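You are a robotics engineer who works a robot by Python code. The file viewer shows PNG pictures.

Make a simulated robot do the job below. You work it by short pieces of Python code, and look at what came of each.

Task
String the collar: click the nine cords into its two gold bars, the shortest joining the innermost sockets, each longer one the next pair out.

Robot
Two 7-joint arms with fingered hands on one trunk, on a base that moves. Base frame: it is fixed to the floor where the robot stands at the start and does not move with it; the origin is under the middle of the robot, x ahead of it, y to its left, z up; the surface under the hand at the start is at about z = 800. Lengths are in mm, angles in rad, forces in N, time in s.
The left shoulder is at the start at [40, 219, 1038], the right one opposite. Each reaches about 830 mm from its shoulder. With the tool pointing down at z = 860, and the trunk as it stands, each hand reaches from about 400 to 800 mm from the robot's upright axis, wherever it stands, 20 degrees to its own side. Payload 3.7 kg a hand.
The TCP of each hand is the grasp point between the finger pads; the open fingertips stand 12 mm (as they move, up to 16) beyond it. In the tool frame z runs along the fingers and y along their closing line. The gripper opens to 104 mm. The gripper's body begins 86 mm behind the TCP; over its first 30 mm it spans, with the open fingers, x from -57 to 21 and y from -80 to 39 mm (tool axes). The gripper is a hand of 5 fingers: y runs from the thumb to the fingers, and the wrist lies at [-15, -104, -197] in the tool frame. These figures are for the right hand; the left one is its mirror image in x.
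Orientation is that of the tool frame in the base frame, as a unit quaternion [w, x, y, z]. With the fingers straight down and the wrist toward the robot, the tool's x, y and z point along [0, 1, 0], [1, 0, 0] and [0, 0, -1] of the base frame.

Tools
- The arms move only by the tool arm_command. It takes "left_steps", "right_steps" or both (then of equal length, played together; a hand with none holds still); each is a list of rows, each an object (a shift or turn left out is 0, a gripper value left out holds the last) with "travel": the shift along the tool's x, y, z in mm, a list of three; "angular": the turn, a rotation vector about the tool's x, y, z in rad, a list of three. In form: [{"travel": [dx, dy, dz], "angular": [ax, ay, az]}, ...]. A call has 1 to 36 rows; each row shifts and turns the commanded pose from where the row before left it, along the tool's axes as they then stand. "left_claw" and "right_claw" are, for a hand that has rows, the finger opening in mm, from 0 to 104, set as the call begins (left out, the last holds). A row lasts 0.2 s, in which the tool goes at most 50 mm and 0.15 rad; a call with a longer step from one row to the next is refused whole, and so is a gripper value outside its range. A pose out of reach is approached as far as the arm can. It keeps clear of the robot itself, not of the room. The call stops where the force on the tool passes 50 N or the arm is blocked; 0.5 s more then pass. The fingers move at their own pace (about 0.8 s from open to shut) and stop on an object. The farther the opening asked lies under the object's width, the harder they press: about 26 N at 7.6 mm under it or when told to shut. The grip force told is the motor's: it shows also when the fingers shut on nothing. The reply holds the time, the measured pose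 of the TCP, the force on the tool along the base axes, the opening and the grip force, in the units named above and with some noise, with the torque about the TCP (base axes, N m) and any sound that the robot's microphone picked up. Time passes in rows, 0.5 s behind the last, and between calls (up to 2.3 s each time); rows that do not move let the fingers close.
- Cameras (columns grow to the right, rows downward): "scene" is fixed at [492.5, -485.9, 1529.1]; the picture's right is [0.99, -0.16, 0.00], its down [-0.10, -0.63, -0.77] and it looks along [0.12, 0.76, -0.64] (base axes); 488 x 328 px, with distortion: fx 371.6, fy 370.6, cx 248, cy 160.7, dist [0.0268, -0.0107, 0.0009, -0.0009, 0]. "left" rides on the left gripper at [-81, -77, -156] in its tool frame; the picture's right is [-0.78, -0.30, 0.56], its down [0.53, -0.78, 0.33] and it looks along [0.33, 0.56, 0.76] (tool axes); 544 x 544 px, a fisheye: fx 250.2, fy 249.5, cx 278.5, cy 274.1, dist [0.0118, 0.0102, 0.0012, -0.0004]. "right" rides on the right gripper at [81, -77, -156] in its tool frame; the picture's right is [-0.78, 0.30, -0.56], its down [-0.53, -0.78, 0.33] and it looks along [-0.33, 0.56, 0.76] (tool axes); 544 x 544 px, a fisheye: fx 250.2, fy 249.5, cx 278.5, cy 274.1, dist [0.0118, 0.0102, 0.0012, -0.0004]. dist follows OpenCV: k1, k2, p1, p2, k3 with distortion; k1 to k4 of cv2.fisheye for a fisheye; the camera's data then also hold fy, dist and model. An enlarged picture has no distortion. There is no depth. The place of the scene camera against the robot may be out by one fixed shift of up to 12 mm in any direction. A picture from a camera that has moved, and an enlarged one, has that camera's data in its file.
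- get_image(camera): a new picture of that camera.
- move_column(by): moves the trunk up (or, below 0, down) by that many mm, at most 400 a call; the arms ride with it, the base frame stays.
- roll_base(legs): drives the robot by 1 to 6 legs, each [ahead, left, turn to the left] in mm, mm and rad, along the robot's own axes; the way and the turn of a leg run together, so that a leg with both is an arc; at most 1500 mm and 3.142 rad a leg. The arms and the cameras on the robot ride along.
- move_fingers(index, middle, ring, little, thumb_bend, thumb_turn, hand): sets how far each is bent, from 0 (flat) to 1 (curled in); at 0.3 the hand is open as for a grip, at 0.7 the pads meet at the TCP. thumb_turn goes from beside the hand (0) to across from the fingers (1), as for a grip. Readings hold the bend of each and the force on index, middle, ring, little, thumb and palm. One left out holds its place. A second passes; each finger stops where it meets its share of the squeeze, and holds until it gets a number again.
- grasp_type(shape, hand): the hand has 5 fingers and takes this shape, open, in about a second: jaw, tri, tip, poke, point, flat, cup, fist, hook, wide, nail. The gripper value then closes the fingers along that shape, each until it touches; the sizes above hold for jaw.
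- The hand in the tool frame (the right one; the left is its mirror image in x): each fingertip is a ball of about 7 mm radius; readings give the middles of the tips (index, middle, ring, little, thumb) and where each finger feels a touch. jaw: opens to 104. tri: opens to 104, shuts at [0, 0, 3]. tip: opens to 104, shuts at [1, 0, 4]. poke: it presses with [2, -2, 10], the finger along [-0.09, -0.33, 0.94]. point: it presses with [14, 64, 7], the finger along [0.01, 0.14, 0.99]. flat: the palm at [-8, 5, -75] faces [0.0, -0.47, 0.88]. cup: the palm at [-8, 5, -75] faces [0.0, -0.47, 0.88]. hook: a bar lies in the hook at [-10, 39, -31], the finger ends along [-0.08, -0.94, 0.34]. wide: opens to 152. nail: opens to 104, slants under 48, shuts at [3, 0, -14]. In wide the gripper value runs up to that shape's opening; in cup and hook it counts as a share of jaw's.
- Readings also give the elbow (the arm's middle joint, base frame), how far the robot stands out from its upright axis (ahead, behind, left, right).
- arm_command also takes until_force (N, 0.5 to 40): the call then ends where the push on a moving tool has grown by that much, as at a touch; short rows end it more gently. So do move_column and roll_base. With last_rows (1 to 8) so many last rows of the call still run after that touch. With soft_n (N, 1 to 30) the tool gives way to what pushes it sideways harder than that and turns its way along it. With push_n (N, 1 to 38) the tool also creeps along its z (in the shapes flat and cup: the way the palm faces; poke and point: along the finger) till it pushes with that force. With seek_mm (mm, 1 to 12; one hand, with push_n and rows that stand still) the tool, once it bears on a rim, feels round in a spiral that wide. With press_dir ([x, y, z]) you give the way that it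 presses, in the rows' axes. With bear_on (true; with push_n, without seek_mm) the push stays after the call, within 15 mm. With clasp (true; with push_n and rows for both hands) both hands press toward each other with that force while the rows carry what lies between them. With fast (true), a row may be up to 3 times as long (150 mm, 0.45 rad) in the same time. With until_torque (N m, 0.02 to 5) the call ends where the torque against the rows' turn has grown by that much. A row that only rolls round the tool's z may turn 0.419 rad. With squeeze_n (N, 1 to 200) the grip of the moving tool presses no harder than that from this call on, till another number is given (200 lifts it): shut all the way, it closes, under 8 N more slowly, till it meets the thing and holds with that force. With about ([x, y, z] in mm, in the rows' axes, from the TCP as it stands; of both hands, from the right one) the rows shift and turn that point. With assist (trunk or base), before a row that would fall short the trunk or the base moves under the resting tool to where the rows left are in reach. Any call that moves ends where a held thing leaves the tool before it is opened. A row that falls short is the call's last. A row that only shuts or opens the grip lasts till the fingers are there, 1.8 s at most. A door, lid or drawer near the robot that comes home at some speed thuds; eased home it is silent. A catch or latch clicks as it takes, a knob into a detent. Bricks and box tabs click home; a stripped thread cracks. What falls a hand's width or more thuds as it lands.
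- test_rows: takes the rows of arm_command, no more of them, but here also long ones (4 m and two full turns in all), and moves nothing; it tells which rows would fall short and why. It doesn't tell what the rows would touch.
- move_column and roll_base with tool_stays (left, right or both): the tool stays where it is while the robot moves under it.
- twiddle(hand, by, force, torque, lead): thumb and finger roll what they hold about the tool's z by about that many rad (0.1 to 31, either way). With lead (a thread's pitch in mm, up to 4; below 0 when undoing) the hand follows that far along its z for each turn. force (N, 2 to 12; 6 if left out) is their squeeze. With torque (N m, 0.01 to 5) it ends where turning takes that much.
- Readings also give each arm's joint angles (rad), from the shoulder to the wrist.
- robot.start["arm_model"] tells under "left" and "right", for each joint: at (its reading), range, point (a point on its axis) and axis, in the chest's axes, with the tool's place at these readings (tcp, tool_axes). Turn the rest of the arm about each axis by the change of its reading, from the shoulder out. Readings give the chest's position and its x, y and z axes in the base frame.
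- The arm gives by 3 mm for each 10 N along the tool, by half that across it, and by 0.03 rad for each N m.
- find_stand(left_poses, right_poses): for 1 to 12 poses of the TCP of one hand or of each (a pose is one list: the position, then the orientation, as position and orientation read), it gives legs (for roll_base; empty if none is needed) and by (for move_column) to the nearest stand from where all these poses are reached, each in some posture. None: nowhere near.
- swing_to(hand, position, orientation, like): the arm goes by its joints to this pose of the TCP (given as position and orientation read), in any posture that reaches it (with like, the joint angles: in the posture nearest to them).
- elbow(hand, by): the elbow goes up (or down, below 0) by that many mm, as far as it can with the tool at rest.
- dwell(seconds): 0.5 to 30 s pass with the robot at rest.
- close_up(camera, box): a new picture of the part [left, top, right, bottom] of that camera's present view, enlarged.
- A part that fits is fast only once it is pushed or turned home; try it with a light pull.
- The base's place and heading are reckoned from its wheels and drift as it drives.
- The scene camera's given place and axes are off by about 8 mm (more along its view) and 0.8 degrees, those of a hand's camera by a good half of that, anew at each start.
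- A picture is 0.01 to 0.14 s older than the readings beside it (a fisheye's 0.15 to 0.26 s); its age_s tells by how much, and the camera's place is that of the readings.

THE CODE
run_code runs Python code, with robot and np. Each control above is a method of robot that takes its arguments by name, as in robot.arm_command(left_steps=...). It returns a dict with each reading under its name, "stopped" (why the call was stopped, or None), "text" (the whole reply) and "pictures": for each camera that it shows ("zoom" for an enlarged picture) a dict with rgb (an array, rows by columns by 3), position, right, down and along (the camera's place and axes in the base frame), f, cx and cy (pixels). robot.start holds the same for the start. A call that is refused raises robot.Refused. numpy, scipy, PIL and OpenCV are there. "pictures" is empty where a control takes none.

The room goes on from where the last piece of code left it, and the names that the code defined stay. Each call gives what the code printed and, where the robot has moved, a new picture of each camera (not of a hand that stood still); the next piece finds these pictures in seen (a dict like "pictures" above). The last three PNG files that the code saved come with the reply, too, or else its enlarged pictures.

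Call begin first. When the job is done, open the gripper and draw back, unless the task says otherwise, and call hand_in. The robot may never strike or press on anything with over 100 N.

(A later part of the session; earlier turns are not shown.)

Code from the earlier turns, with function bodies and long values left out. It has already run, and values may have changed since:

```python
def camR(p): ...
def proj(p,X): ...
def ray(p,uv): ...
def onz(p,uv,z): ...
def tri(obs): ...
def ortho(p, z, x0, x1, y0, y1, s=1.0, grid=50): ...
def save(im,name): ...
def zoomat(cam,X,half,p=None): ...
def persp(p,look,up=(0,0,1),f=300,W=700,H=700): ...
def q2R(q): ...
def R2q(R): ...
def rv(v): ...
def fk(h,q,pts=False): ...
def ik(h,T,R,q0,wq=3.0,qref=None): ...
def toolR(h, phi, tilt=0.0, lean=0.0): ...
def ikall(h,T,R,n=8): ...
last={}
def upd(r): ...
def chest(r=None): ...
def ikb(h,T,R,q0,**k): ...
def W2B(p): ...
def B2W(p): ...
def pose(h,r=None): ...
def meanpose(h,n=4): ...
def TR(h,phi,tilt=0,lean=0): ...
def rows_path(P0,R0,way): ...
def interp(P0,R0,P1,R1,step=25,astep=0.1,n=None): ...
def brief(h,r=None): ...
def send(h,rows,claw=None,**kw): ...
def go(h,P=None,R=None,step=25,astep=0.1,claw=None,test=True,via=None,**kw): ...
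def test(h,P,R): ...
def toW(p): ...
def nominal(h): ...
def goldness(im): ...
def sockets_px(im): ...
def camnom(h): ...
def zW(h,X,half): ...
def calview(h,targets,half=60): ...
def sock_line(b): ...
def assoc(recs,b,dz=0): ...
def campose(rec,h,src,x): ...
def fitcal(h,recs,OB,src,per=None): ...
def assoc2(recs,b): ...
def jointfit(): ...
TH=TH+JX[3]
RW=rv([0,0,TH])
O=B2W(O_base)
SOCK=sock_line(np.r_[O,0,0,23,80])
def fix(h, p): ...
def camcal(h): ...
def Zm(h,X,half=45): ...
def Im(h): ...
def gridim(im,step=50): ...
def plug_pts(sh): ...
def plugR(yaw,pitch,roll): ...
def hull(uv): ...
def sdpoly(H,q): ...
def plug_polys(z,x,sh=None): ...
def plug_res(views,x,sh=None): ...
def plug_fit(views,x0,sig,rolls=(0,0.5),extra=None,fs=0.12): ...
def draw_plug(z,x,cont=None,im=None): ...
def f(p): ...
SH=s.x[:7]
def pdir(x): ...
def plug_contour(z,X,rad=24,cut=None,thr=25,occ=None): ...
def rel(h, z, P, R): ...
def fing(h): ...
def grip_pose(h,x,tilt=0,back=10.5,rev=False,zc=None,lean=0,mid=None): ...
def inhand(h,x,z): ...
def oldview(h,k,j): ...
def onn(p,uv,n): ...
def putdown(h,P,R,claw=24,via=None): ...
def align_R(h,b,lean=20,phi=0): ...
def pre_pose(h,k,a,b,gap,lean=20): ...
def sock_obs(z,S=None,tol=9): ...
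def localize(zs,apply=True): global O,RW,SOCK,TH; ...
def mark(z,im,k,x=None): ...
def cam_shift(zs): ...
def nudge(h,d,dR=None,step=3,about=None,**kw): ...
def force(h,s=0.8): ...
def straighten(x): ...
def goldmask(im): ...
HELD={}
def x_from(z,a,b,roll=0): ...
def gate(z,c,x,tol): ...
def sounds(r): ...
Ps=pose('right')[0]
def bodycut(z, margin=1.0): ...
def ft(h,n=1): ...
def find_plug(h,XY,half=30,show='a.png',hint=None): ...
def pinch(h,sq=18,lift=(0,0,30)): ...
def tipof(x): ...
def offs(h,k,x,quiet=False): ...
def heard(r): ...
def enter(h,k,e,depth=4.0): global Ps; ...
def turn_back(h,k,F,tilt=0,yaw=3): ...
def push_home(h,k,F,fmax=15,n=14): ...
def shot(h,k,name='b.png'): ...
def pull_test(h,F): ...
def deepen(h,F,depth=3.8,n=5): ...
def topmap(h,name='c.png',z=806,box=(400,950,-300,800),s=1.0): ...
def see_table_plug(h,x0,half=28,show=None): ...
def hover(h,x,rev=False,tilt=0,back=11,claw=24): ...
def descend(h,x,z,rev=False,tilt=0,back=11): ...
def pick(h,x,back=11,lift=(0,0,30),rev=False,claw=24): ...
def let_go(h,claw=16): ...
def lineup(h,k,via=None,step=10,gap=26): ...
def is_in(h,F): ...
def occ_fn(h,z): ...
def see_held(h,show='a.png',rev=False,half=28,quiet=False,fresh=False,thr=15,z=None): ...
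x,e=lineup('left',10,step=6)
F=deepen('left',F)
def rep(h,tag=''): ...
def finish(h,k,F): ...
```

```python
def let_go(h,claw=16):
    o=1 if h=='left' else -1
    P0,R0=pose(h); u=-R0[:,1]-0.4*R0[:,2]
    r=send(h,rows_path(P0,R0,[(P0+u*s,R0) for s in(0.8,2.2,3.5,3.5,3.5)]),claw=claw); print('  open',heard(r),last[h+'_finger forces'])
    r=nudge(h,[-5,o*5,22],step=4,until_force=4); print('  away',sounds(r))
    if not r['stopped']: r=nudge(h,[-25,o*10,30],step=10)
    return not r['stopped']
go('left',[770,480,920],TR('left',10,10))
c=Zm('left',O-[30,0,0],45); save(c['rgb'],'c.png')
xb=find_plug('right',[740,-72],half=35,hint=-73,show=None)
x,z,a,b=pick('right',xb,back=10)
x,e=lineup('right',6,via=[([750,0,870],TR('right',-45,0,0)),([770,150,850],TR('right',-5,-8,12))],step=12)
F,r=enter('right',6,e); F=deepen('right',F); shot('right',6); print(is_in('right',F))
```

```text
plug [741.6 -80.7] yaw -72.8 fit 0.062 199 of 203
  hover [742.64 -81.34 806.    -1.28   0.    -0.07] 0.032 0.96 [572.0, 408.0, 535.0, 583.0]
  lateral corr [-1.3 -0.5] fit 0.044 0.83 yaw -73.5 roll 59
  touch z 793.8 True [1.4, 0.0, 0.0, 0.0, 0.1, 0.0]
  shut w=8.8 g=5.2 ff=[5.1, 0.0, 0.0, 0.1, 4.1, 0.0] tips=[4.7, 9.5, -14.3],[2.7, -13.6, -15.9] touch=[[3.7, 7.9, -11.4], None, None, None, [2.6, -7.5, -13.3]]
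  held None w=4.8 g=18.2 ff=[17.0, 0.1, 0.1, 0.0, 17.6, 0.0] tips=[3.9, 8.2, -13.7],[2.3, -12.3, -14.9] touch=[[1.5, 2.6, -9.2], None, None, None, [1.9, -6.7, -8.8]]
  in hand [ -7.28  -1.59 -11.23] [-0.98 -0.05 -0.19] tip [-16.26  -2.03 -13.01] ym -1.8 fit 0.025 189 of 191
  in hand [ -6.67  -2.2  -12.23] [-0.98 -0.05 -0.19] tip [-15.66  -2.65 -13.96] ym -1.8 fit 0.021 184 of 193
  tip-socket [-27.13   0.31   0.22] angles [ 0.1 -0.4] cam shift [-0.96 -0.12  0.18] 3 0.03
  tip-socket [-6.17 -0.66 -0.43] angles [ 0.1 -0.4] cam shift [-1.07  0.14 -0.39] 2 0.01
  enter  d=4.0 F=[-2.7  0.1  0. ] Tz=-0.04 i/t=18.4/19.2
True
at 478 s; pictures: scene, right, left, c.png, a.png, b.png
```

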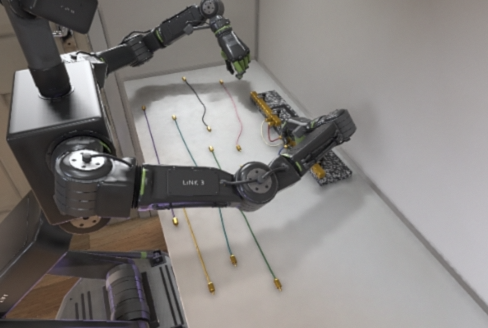

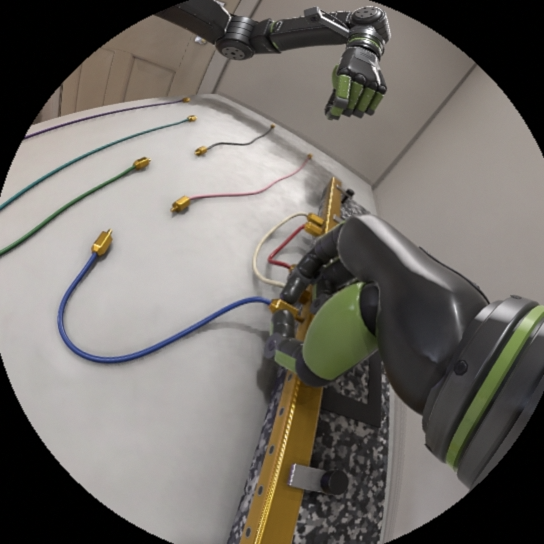

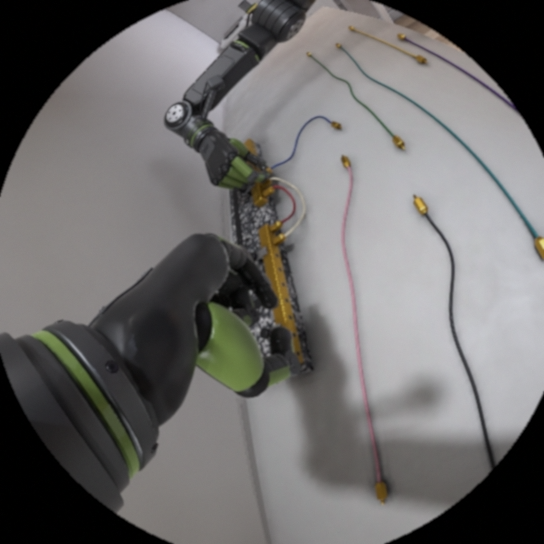

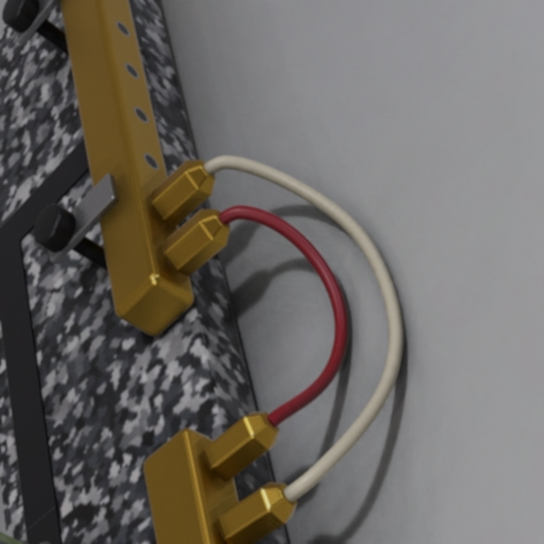

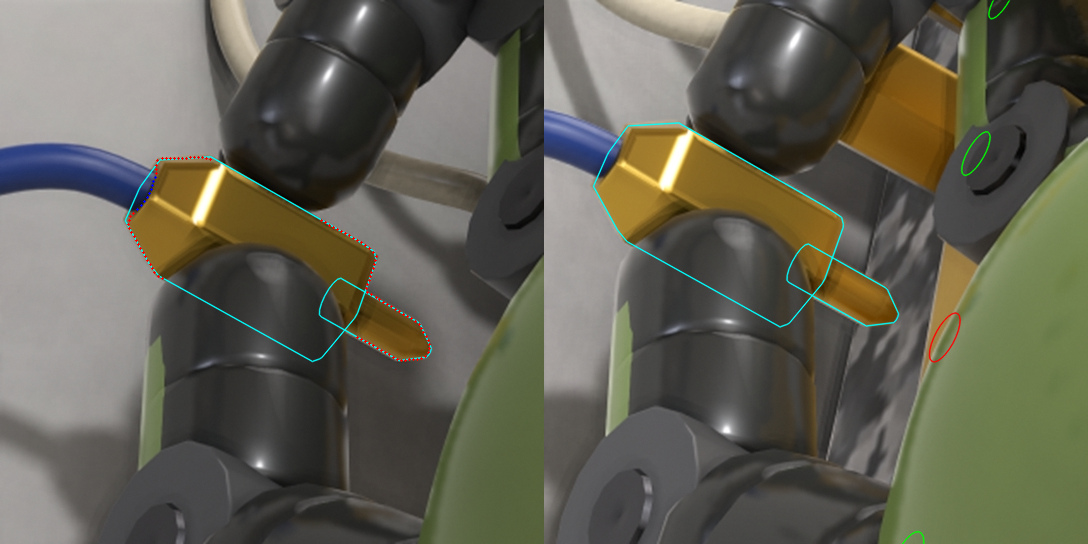

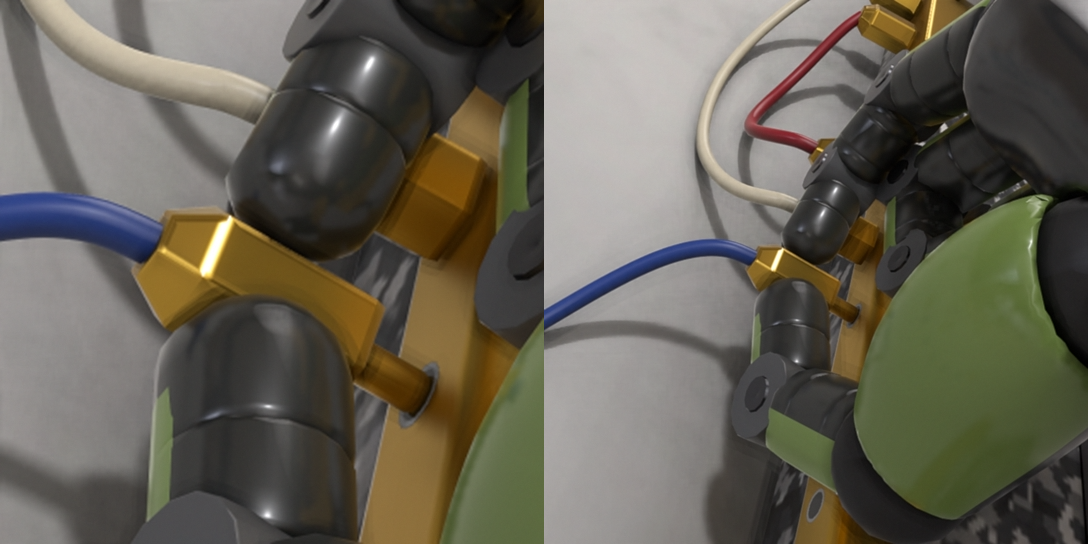

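```python
def deepen(h,F,depth=5.0,n=6):
    for i in range(n):
        d=(pose(h)[0]-Ps)[0]
        if d>depth or F[0]<-6 or (d>3.3 and F[0]<-4): break
        r=nudge(h,[1.0,0.17*F[1],0.17*F[2]]); F=rep(h,'  deepen'+str(heard(r)))
    return F
F=deepen('right',F); ok=finish('right',6,F); print(ok)
if ok:
    go('right',[740,-60,930],TR('right',-20,10))
    xb=find_plug('right',[667,172],half=25,hint=107,show='a.png')
    P,R=grip_pose('left',xb); print(test('left',P,R)[:200])
```

```text
deepen[] d=5.4 F=[-5.   0.5 -1.1] Tz=-0.13 i/t=17.9/21.1
  turn[] d=4.9 F=[-3.2  0.2 -2. ] Tz=-0.02 i/t=19.0/18.5
  turn[] d=6.3 F=[-4.2  0.6 -2.8] Tz=0.01 i/t=20.2/18.3
  turn[] d=7.9 F=[-4.1  0.4 -1.9] Tz=-0.01 i/t=19.1/17.5
  turn[] d=8.0 F=[-5.   0.6 -2. ] Tz=0.00 i/t=22.1/18.3
  push[] d=8.3 F=[-6.4  0.5 -1.8] Tz=0.03 i/t=22.4/18.4
  push[] d=8.4 F=[-6.9  0.5 -1.9] Tz=0.01 i/t=22.7/18.4
  push[] d=9.5 F=[-8.5 -0.3  0. ] Tz=0.01 i/t=22.9/18.7
  push[] d=10.2 F=[-9.9 -0.5  0.2] Tz=0.02 i/t=23.5/19.0
  push[] d=13.4 F=[-7.5 -0.3  0.4] Tz=0.01 i/t=22.6/18.6
  push['heard: snap'] d=13.6 F=[-7.9 -0.6 -0.2] Tz=0.03 i/t=23.3/19.1
  pull [ 2.4 -1.3  0. ] [13.3  2.  -0.3]
  open [] [1.4, 0.0, 0.0, 0.1, 0.1, 0.0]
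  away []
True
  plug [666.1 172.5] yaw 106.1 fit 0.099 162 of 172
every row is in reach
left fingertips at the last pose, as now bent (base frame): [[624.0, 330.0, 807.0], [601.0, 330.0, 840.0], [590.0, 342.0, 849.0], [584.0, 351.0, 855.0], [596.0, 315.0, 808.0]]
at 506 s; pictures: scene, right, c.png, a.png
```

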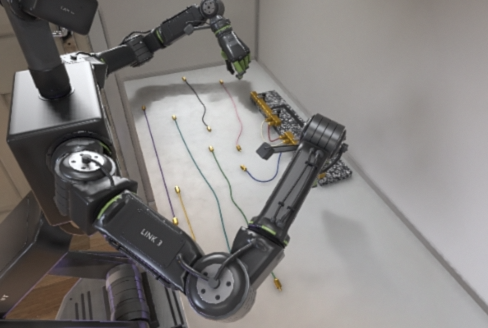

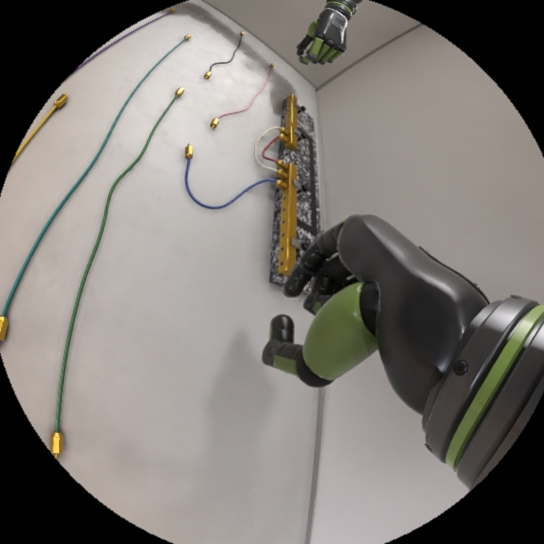

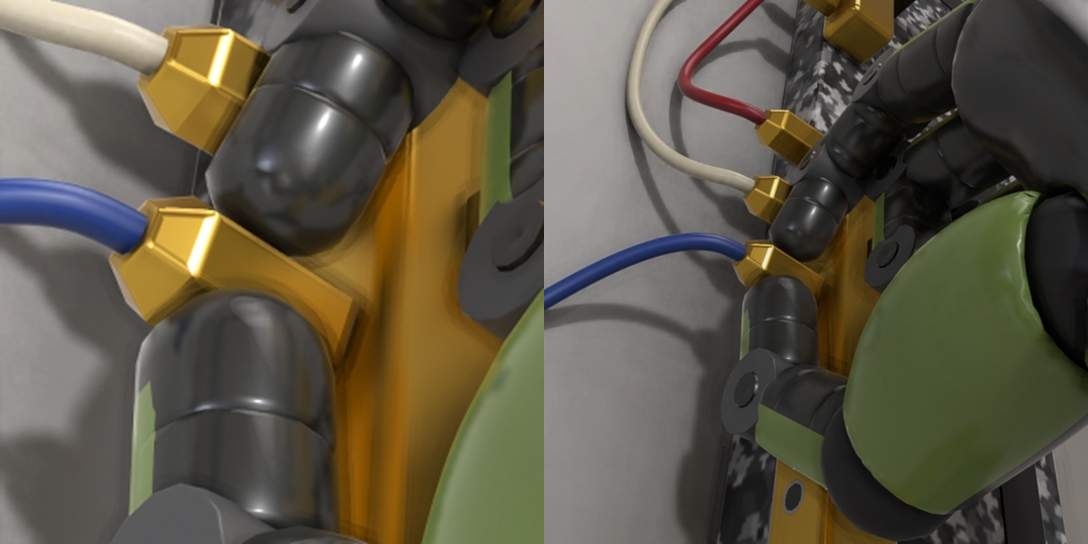

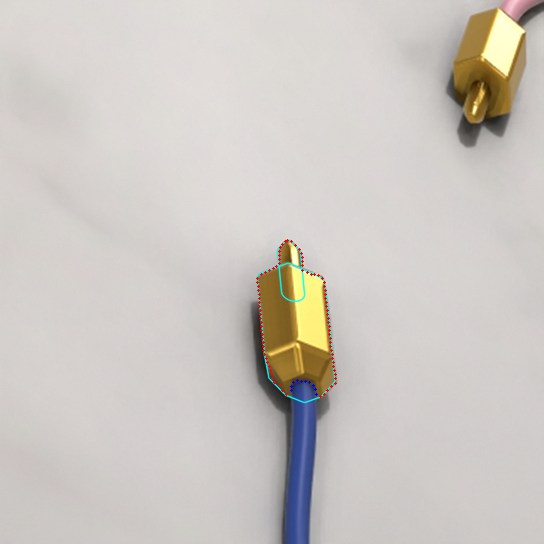

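```python
go('right',[740,-130,930],TR('right',-20,10))
x,z,a,b=pick('left',xb,back=10.5)
x,e=lineup('left',11,via=[([720,190,900],TR('left',85,0,0)),([765,300,885],TR('left',35,-3,-7)),([775,345,845],TR('left',5,-8,-12))],step=10)
F,r=enter('left',11,e); F=deepen('left',F); shot('left',11); print(is_in('left',F))
```

```text
hover [665.56 170.88 806.     1.85   0.    -0.02] 0.044 0.89 [539.0, 408.0, 279.0, 578.0]
  lateral corr [1.  1.1] fit 0.037 0.9 yaw 106.1 roll 58
  touch z 791.4 True [0.6, 0.0, 0.0, 0.1, 0.1, 0.1]
  shut w=7.6 g=4.5 ff=[5.9, 0.0, 0.0, 0.0, 6.6, 0.0] tips=[-4.1, 7.0, -13.4],[-1.8, -14.5, -15.1] touch=[[-3.9, 3.5, -13.2], None, None, None, [-3.2, -10.3, -12.2]]
  held None w=2.1 g=18.2 ff=[17.6, 0.0, 0.0, 0.0, 18.5, 0.1] tips=[-4.6, 5.8, -12.8],[-3.4, -14.1, -13.8] touch=[[-0.7, 0.3, -7.6], None, None, None, [-1.0, -9.4, -9.6]]
  in hand [  8.54  -3.41 -10.05] [ 0.99 -0.04 -0.16] tip [ 17.58  -3.79 -11.5 ] ym -3.9 fit 0.029 165 of 196
  in hand [  8.19  -4.03 -11.08] [ 0.98 -0.03 -0.17] tip [ 17.22  -4.32 -12.63] ym -3.9 fit 0.032 173 of 211
  tip-socket [-26.23   0.96  -1.17] angles [-0.3  0.4] cam shift [ 0.08 -0.52  1.01] 3 0.03
  tip-socket [-6.78 -0.4  -0.73] angles [0.2 0.4] cam shift [-0.23 -0.27  0.14] 2 0.02
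  enter STOP d=2.4 F=[-1.6  0.4 -0. ] Tz=0.04 i/t=20.3/19.5
  deepen[] d=2.5 F=[-4.8 -0.1 -0.1] Tz=0.04 i/t=20.2/19.2
  deepen[] d=3.2 F=[-7.2 -0.7 -0.3] Tz=0.03 i/t=20.7/18.6
False
at 540 s; pictures: scene, right, left, a.png, b.png
```

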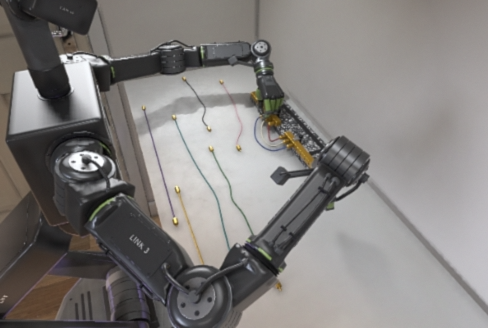

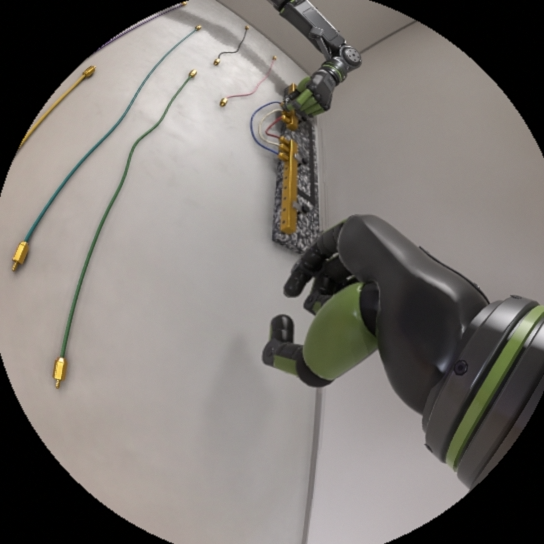

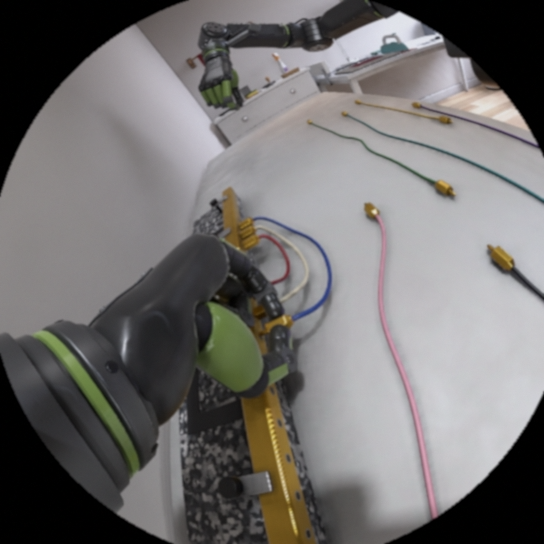

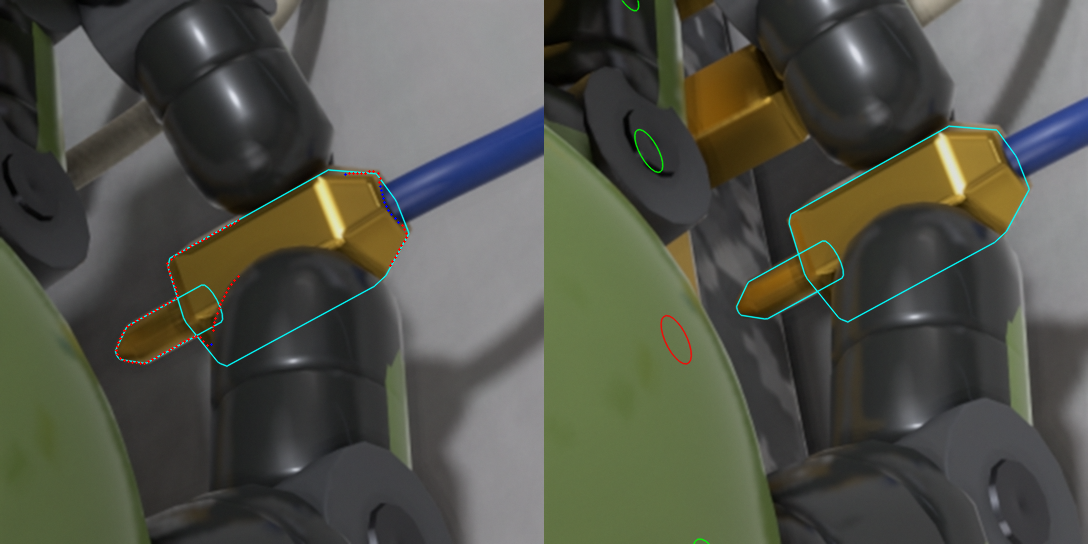

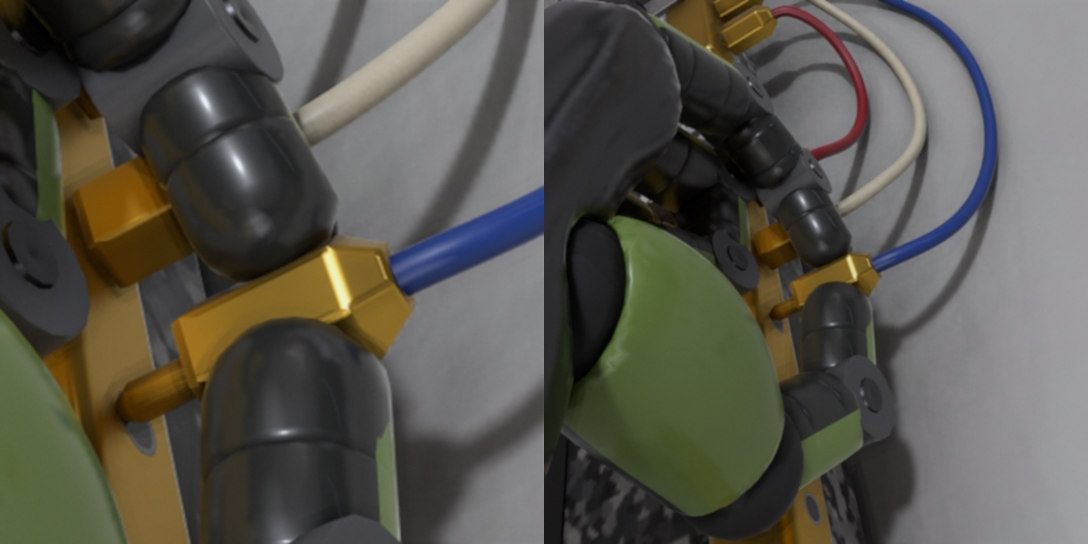

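```python
z=Zm('left',pose('left')[0]+[0,0,10],30); 
zz2=Zm('left',SOCK[11],12); save(np.hstack([gridim(zz2['rgb']),mark(zz2,zz2['rgb'].copy(),11)]),'a.png')
print(onn(z,(117,407),O[0])-onn(z,(132,423),O[0]), onn(z,(132,423),O[0])-SOCK[11])
```

```text
[ 0.   -0.52  2.35] [0.   0.67 0.57]
at 540 s; pictures: a.png
```

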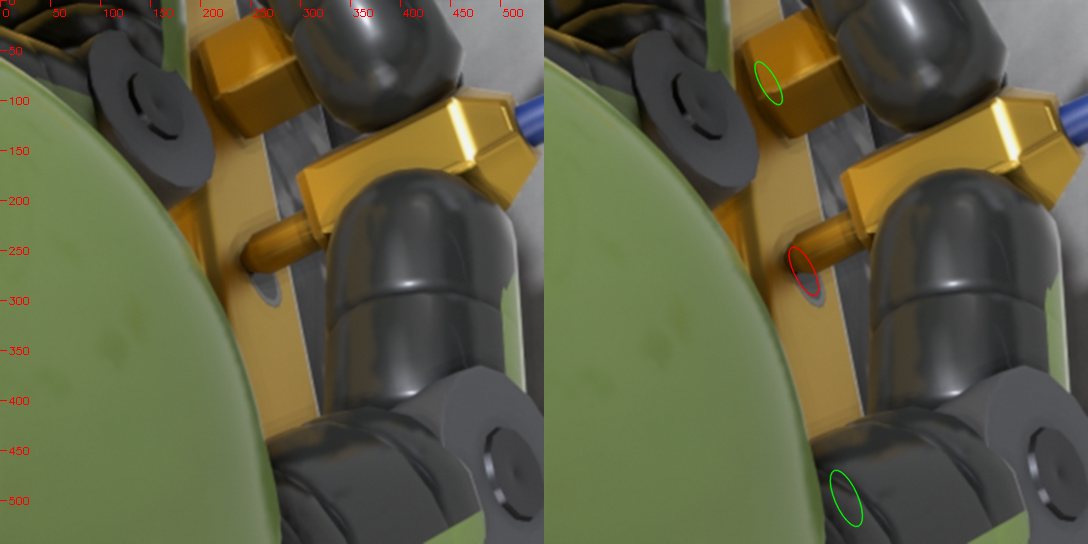

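```python
nudge('left',[-6,0,0],step=1.5); nudge('left',[0,0.9,-1.8]); upd(robot.dwell(seconds=0.5))
a,b=HELD['left']; z=Zm('left',pose('left')[0]+pose('left')[1]@a,28); x=x_from(z,a,b,x[5]); e=offs('left',11,x)
save(mark(z,draw_plug(z,x),11),'a.png')
F,r=enter('left',11,np.array([e[0],0,0])); F=deepen('left',F); shot('left',11); print(is_in('left',F))
```

```text
tip-socket [-2.29  1.35 -1.76] angles [0.  0.2] cam shift [-0.43 -0.39  0.14] 2 0.03
  enter  d=3.1 F=[-2.6 -0.9 -0.2] Tz=-0.01 i/t=22.2/18.8
  deepen[] d=4.1 F=[-4.4 -1.6  0.2] Tz=-0.01 i/t=22.4/18.6
True
at 546 s; pictures: scene, a.png, b.png
```

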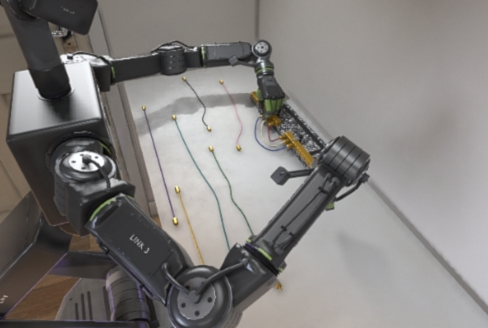

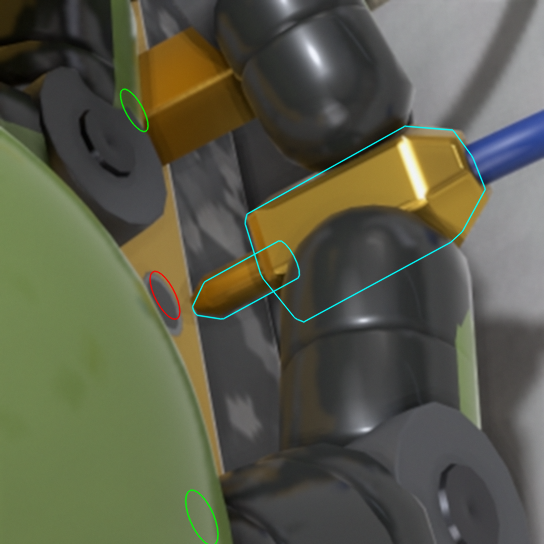

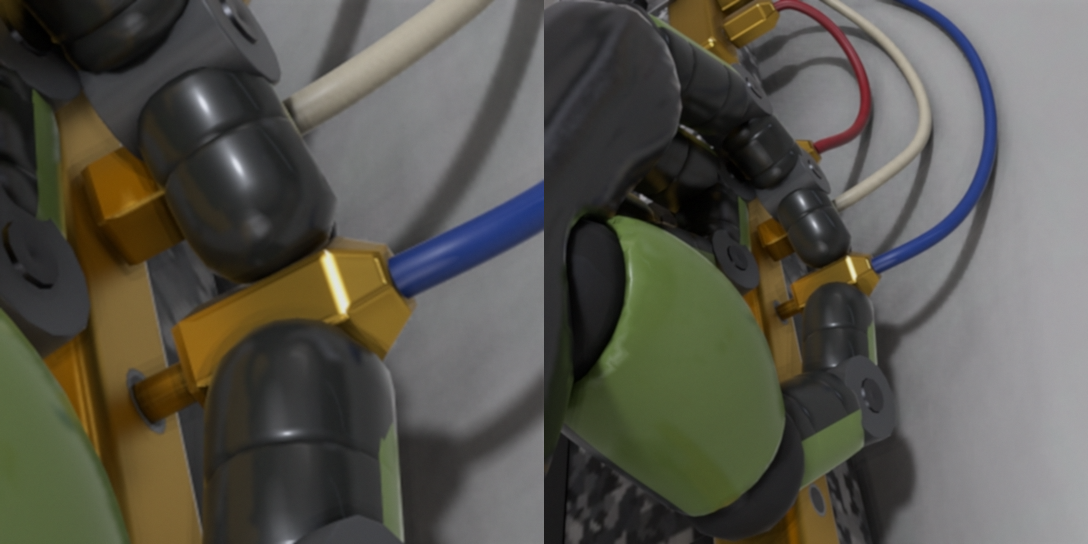

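```python
BIAS={'left':np.array([0,-0.1,-1.2]),'right':np.array([0,0.3,-0.3])}
ok=finish('left',11,F); print(ok)
if ok:
    go('left',[690,420,930],TR('left',30,5)); print(last['stands out'])
    go('right',[600,-90,930],TR('right',-30,5))
    topmap('right','a.png',box=(400,900,-300,500),s=1.2); topmap('left','b.png',box=(400,900,0,820),s=1.2)
```

```text
turn[] d=3.6 F=[-3.5 -2.8 -1.6] Tz=-0.05 i/t=23.1/17.5
  turn[] d=5.3 F=[-2.5 -2.8 -0.1] Tz=-0.07 i/t=24.7/17.6
  turn[] d=5.7 F=[-2.6 -3.2 -1.7] Tz=-0.06 i/t=25.8/17.7
  push[] d=7.1 F=[-6.1 -3.2 -0. ] Tz=-0.05 i/t=25.6/17.6
  push[] d=8.1 F=[-7.3 -2.8 -0. ] Tz=-0.03 i/t=26.3/18.0
  push[] d=9.2 F=[-7.1 -2.9 -0. ] Tz=-0.07 i/t=25.3/17.9
  push[] d=9.4 F=[-8.1 -2.7 -1.1] Tz=0.01 i/t=22.7/18.0
  push[] d=9.8 F=[-10.   -2.1  -0.2] Tz=0.03 i/t=23.7/18.7
  push[] d=9.8 F=[-10.7  -1.7  -0. ] Tz=0.00 i/t=24.5/20.1
  push[] d=10.3 F=[-12.6  -0.7   0.2] Tz=0.06 i/t=23.8/20.5
  push[] d=11.4 F=[-13.   -0.6   0.3] Tz=0.06 i/t=23.6/21.7
  push[] d=11.7 F=[-14.9   0.4   0.3] Tz=0.08 i/t=24.5/23.6
  push[] d=15.3 F=[-12.9   0.7   0.5] Tz=0.11 i/t=25.6/27.1 heard: snap
  pull [1.6 1.8 0.1] [11.  -3.2 -0.4]
False
at 573 s; pictures: scene, left, c.png
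```

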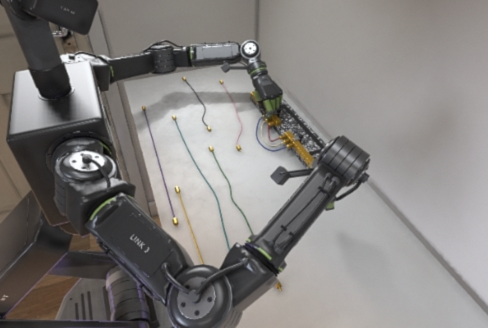

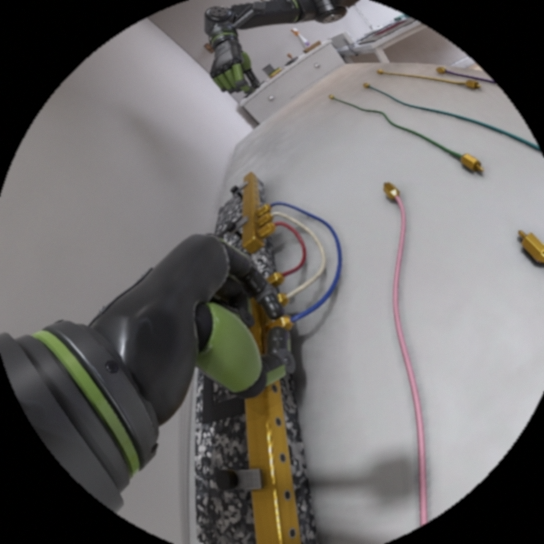

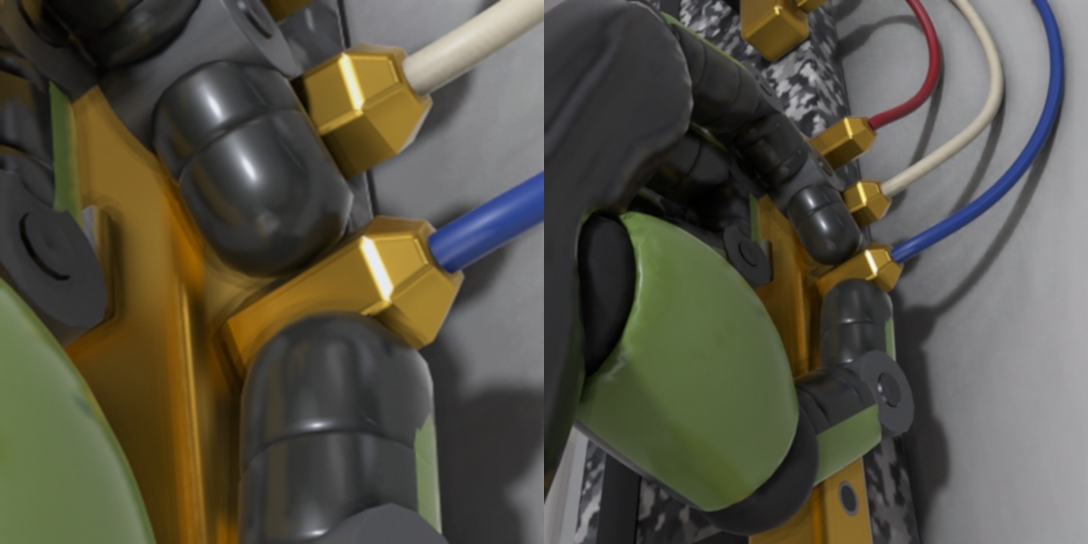

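```python
def pull_test(h,F):
    nudge(h,[min(0,0.3*F[0]),0,0],step=1); F,_=ft(h,2)
    for i in range(9):
        if F[0]>2: break
        r=nudge(h,[-0.8,0.12*F[1],0.12*F[2]]); F,_=ft(h,2)
        if heard(r): print('  heard in pull',heard(r))
    print('  pull',F.round(1),(pose(h)[0]-Ps).round(1))
    nudge(h,[0.25*F[0],0,0]); return F[0]>2
F,_=ft('left'); ok=pull_test('left',F); shot('left',11,'c.png')
if ok and let_go('left'):
    go('left',[690,420,930],TR('left',30,5)); print(last['stands out'])
    go('right',[600,-90,930],TR('right',-30,5))
    topmap('right','a.png',box=(400,900,-300,500),s=1.2); topmap('left','b.png',box=(400,900,0,820),s=1.2)
```

```text
pull [ 2.8 -0.   0.1] [11.1 -3.3 -0.3]
  open [] [1.1, 0.0, 0.1, 0.0, 0.0, 0.0]
  away []
[539.0, 408.0, 572.0, 576.0]
at 587 s; pictures: scene, right, left, c.png, a.png, b.png
```

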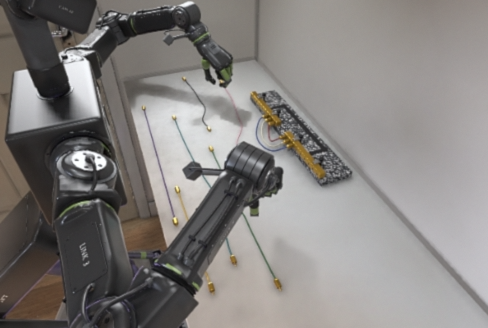

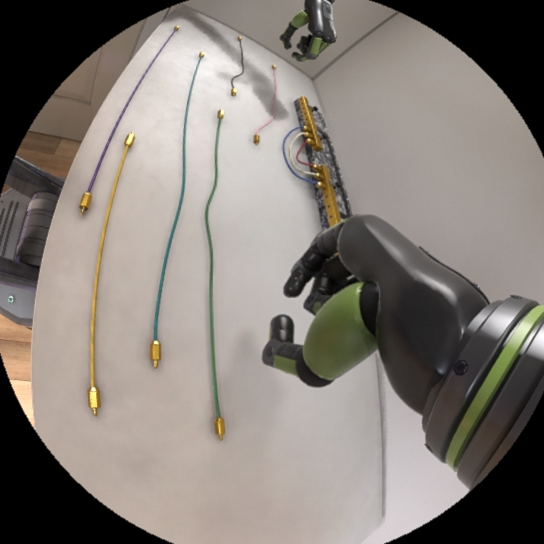

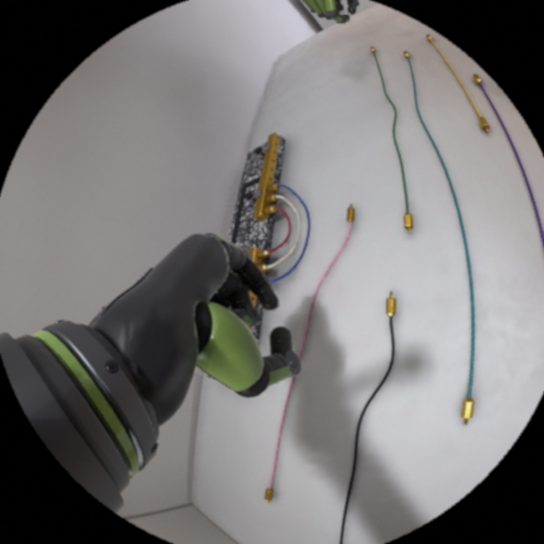

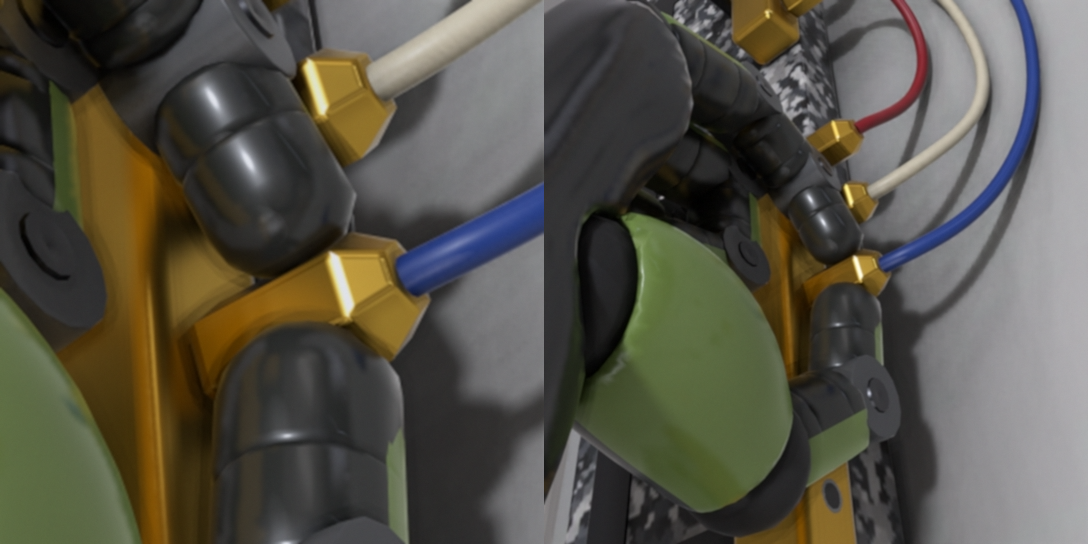

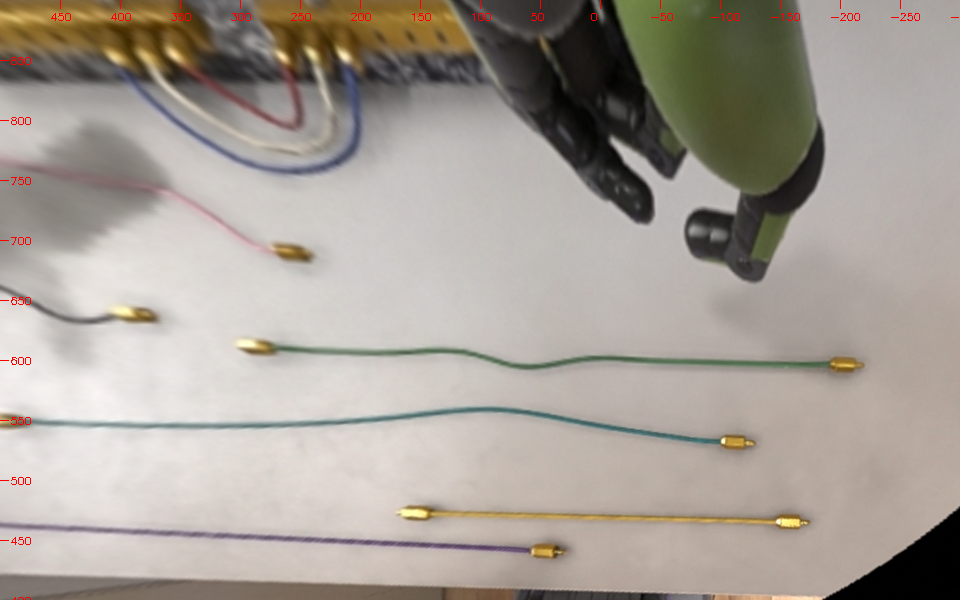

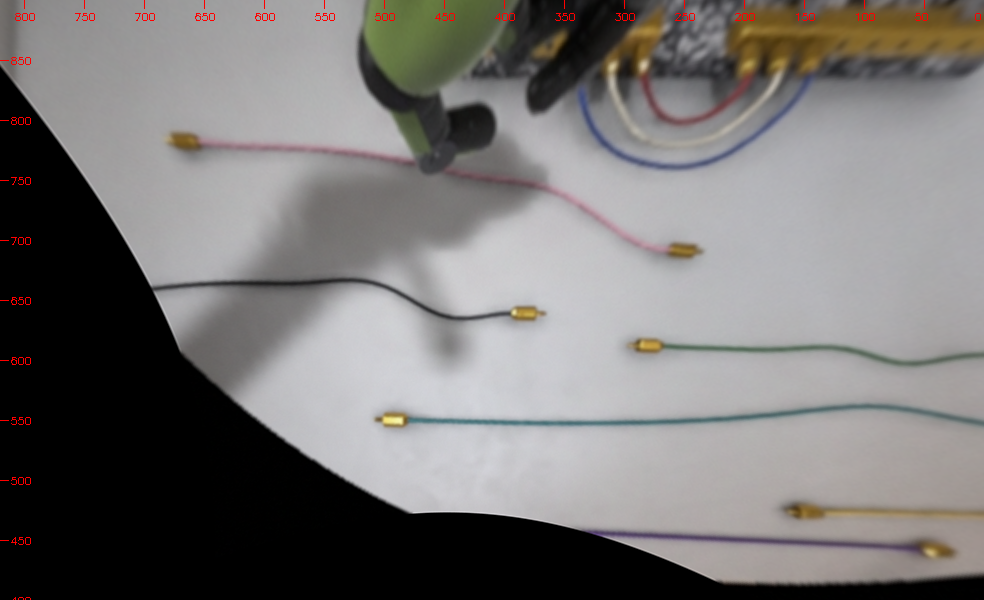

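```python
xy=find_plug('right',[465,-160],half=28,hint=-92)
P,R=grip_pose('right',xy,back=10.5); print(P,test('right',P+[0,0,50],R)[:500])
def fs(h,PRs): 
    r=robot.find_stand(**{h+'_poses':[list(map(float,W2B(P)))+R2q(RW@R) for P,R in PRs]}); return r['text']
print(fs('right',[(P,R),(P+[0,0,60],R)]))
c,A=chest()
for dn,dz in[(0,0),(0,150),(-100,0),(-150,0),(-200,0),(-100,100)]:
    T=A.T@(W2B(P-[dn,0,dz])-c); q,e,m=ik('right',T,A.T@RW@R,np.array([1.68,0.76,-1.84,2.18,0.83,-1.59,1.36])); print(dn,dz,q,round(e,1),round(m,2),fk('right',q,True)[2][3].round())
```

```text
plug [ 465.6 -166.3] yaw -91.4 fit 0.106 219 of 258
[ 466.44 -158.39  794.  ] right hand would fall short: row 7, 8, 9, 10, 11, 12 (row 7: joint 4 at its end (1 is at the shoulder); short by 8.0 mm and 0.052 rad; the last pose is in reach with the trunk moved by -150.0 mm; with assist the robot looks for a place from which the rows are in reach)
right fingertips at the last pose, as now bent (base frame): [[508.0, -33.0, 858.0], [491.0, -49.0, 893.0], [492.0, -66.0, 901.0], [493.0, -77.0, 907.0], [477.0, -41.0, 860.0]]
legs: [[0.0, 75.0, 0.0]]
by: 0.0
0 0 [ 0.6   2.27 -1.37  2.46  0.84 -0.16  0.91] 51.4 0.05 [ -64. -477.  158.]
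0 150 [ 0.14  1.75 -1.39  2.39 -0.5  -0.73  2.02] 0.0 0.12 [  37. -537.   38.]
-100 0 [ 0.67  1.92 -1.07  2.46  0.85 -0.7   1.06] 4.1 0.05 [ -10. -526.   77.]
-150 0 [ 0.53  1.75 -0.82  2.34  0.93 -0.82  0.99] 0.0 0.17 [  29. -536.   43.]
-200 0 [ 0.56  1.53 -0.71  2.19  0.98 -0.98  0.84] 0.0 0.33 [  65. -538.  -14.]
-100 100 [ 0.3   1.72 -1.06  2.34  0.26 -0.66  1.45] 0.0 0.17 [  40. -538.   31.]
at 587 s; pictures: scene, a.png
```

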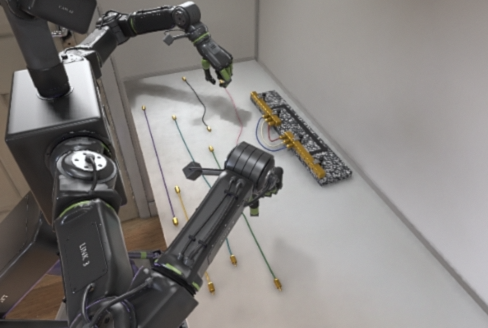

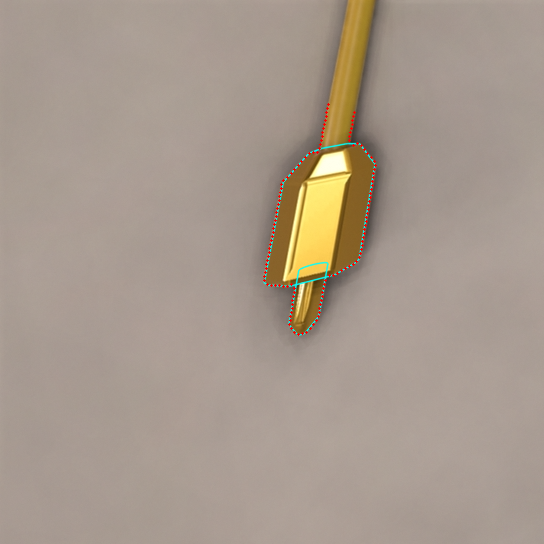

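```python
go('left',[740,280,980],TR('left',60,5)); print(last['stands out'],B2W(last['left_elbow']))
go('right',[680,-70,950],TR('right',-60,5)); print(last['stands out'])
def roll(a,l,t=0):
    r=upd(robot.roll_base(legs=[[float(a),float(l),float(t)]])); b=B2W(r['robot x, y, heading'][:2]+[0])
    print('  base',b[:2].round(1),round(r['robot x, y, heading'][2]-TH,3),r['stands out'],sounds(r)); return b
def goto_base(n,t):
    b=B2W(last['robot x, y, heading'][:2]+[0]); hd=last['robot x, y, heading'][2]-TH
    d=rv([0,0,-hd])@np.array([n-b[0],t-b[1],0]); return roll(d[0],d[1],-hd)
if last['stands out'][2]<480:
    goto_base(55,170)
    xy=find_plug('right',xy[:3]-6*pdir(xy),half=28,hint=-92)
    P,R=grip_pose('right',xy,back=10.5); print(P,test('right',P,R)[:300])
```

```text
[540.0, 409.0, 455.0, 604.0] [ 550.02  597.66 1103.  ]
[540.0, 407.0, 456.0, 592.0]
  base [ 52.1 168.5] 0.005 [540.0, 407.0, 456.0, 592.0] []
  plug [ 465.5 -164.8] yaw -90.8 fit 0.07 205 of 253
[ 466.17 -156.87  794.  ] every row is in reach
right fingertips at the last pose, as now bent (base frame): [[506.0, -32.0, 808.0], [489.0, -48.0, 843.0], [490.0, -64.0, 851.0], [492.0, -76.0, 857.0], [475.0, -40.0, 810.0]]
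at 594 s; pictures: scene, right, left, a.png
```

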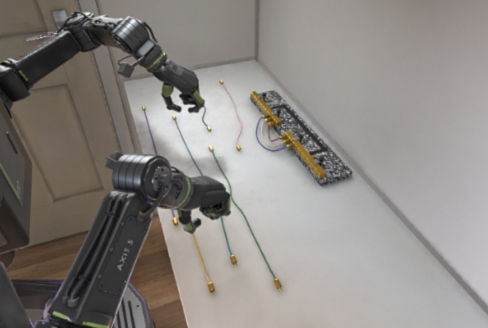

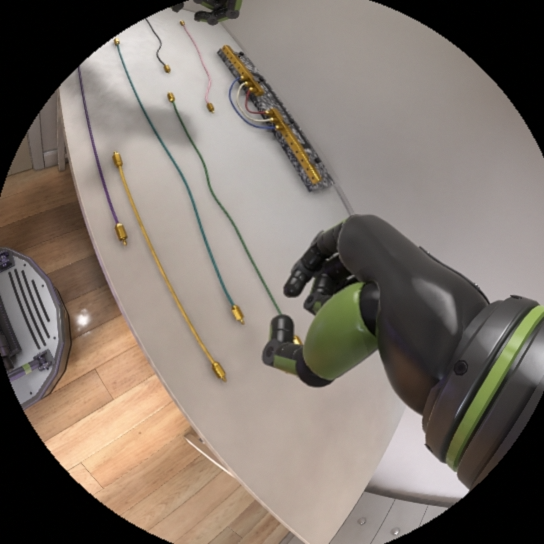

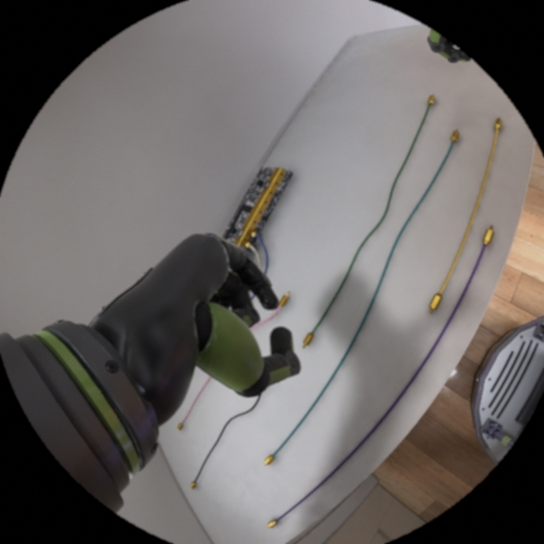

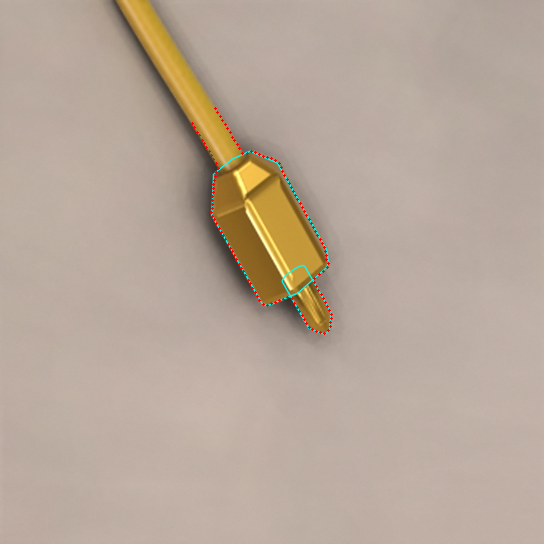

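```python
go('left',[590,400,950],TR('left',45,5)); print(last['stands out'],B2W(last['left_elbow']))
x,z,a,b=pick('right',xy,back=11)
R0=pose('right')[1]; R1=TR('right',-50,0)
print(test('right',[485,120,1130],R1)[:200])
r=go('right',[485,120,1130],R1,step=14,via=[([468,-110,930],R0),([475,-10,1050],TR('right',-70,0))]); print(sounds(r)); upd(robot.dwell(seconds=2))
x,z,a,b=see_held('right',fresh=True)
```

```text
[597.0, 407.0, 538.0, 591.0] [ 287.62  633.09 1059.9 ]
  hover [ 465.2  -165.98  806.     -1.59    0.      0.04] 0.038 0.7 [597.0, 407.0, 538.0, 602.0]
  lateral corr [-0.7  1.6] fit 0.041 0.64 yaw -90.8 roll 60
  touch z 793.8 True [0.8, 0.0, 0.1, 0.0, 0.0, 0.0]
  shut w=8.9 g=4.7 ff=[5.4, 0.0, 0.0, 0.0, 5.4, 0.1] tips=[4.7, 10.2, -15.1],[2.7, -12.4, -15.4] touch=[[5.4, 5.3, -11.8], None, None, None, [2.9, -8.5, -12.8]]
  held None w=3.6 g=18.3 ff=[16.6, 0.1, 0.0, 0.0, 18.0, 0.0] tips=[4.7, 8.1, -13.0],[1.9, -12.2, -14.7] touch=[[0.8, 3.0, -9.0], None, None, None, [0.5, -6.9, -9.4]]
  in hand [ -9.55  -2.43 -12.73] [-0.98 -0.03 -0.18] tip [-18.56  -2.66 -14.37] ym -1.7 fit 0.027 186 of 353
every row is in reach
right fingertips at the last pose, as now bent (base frame): [[443.0, 245.0, 1143.0], [446.0, 229.0, 1188.0], [459.0, 216.0, 1195.0], [468.0, 209.0, 1200.0], [432.0, 227.0, 1145.
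[]
  in hand [ -9.44  -3.1  -12.94] [-0.98 -0.04 -0.21] tip [-18.38  -3.47 -14.91] ym -2.7 fit 0.027 189 of 351
at 618 s; pictures: scene, right, left, b.png, a.png
```

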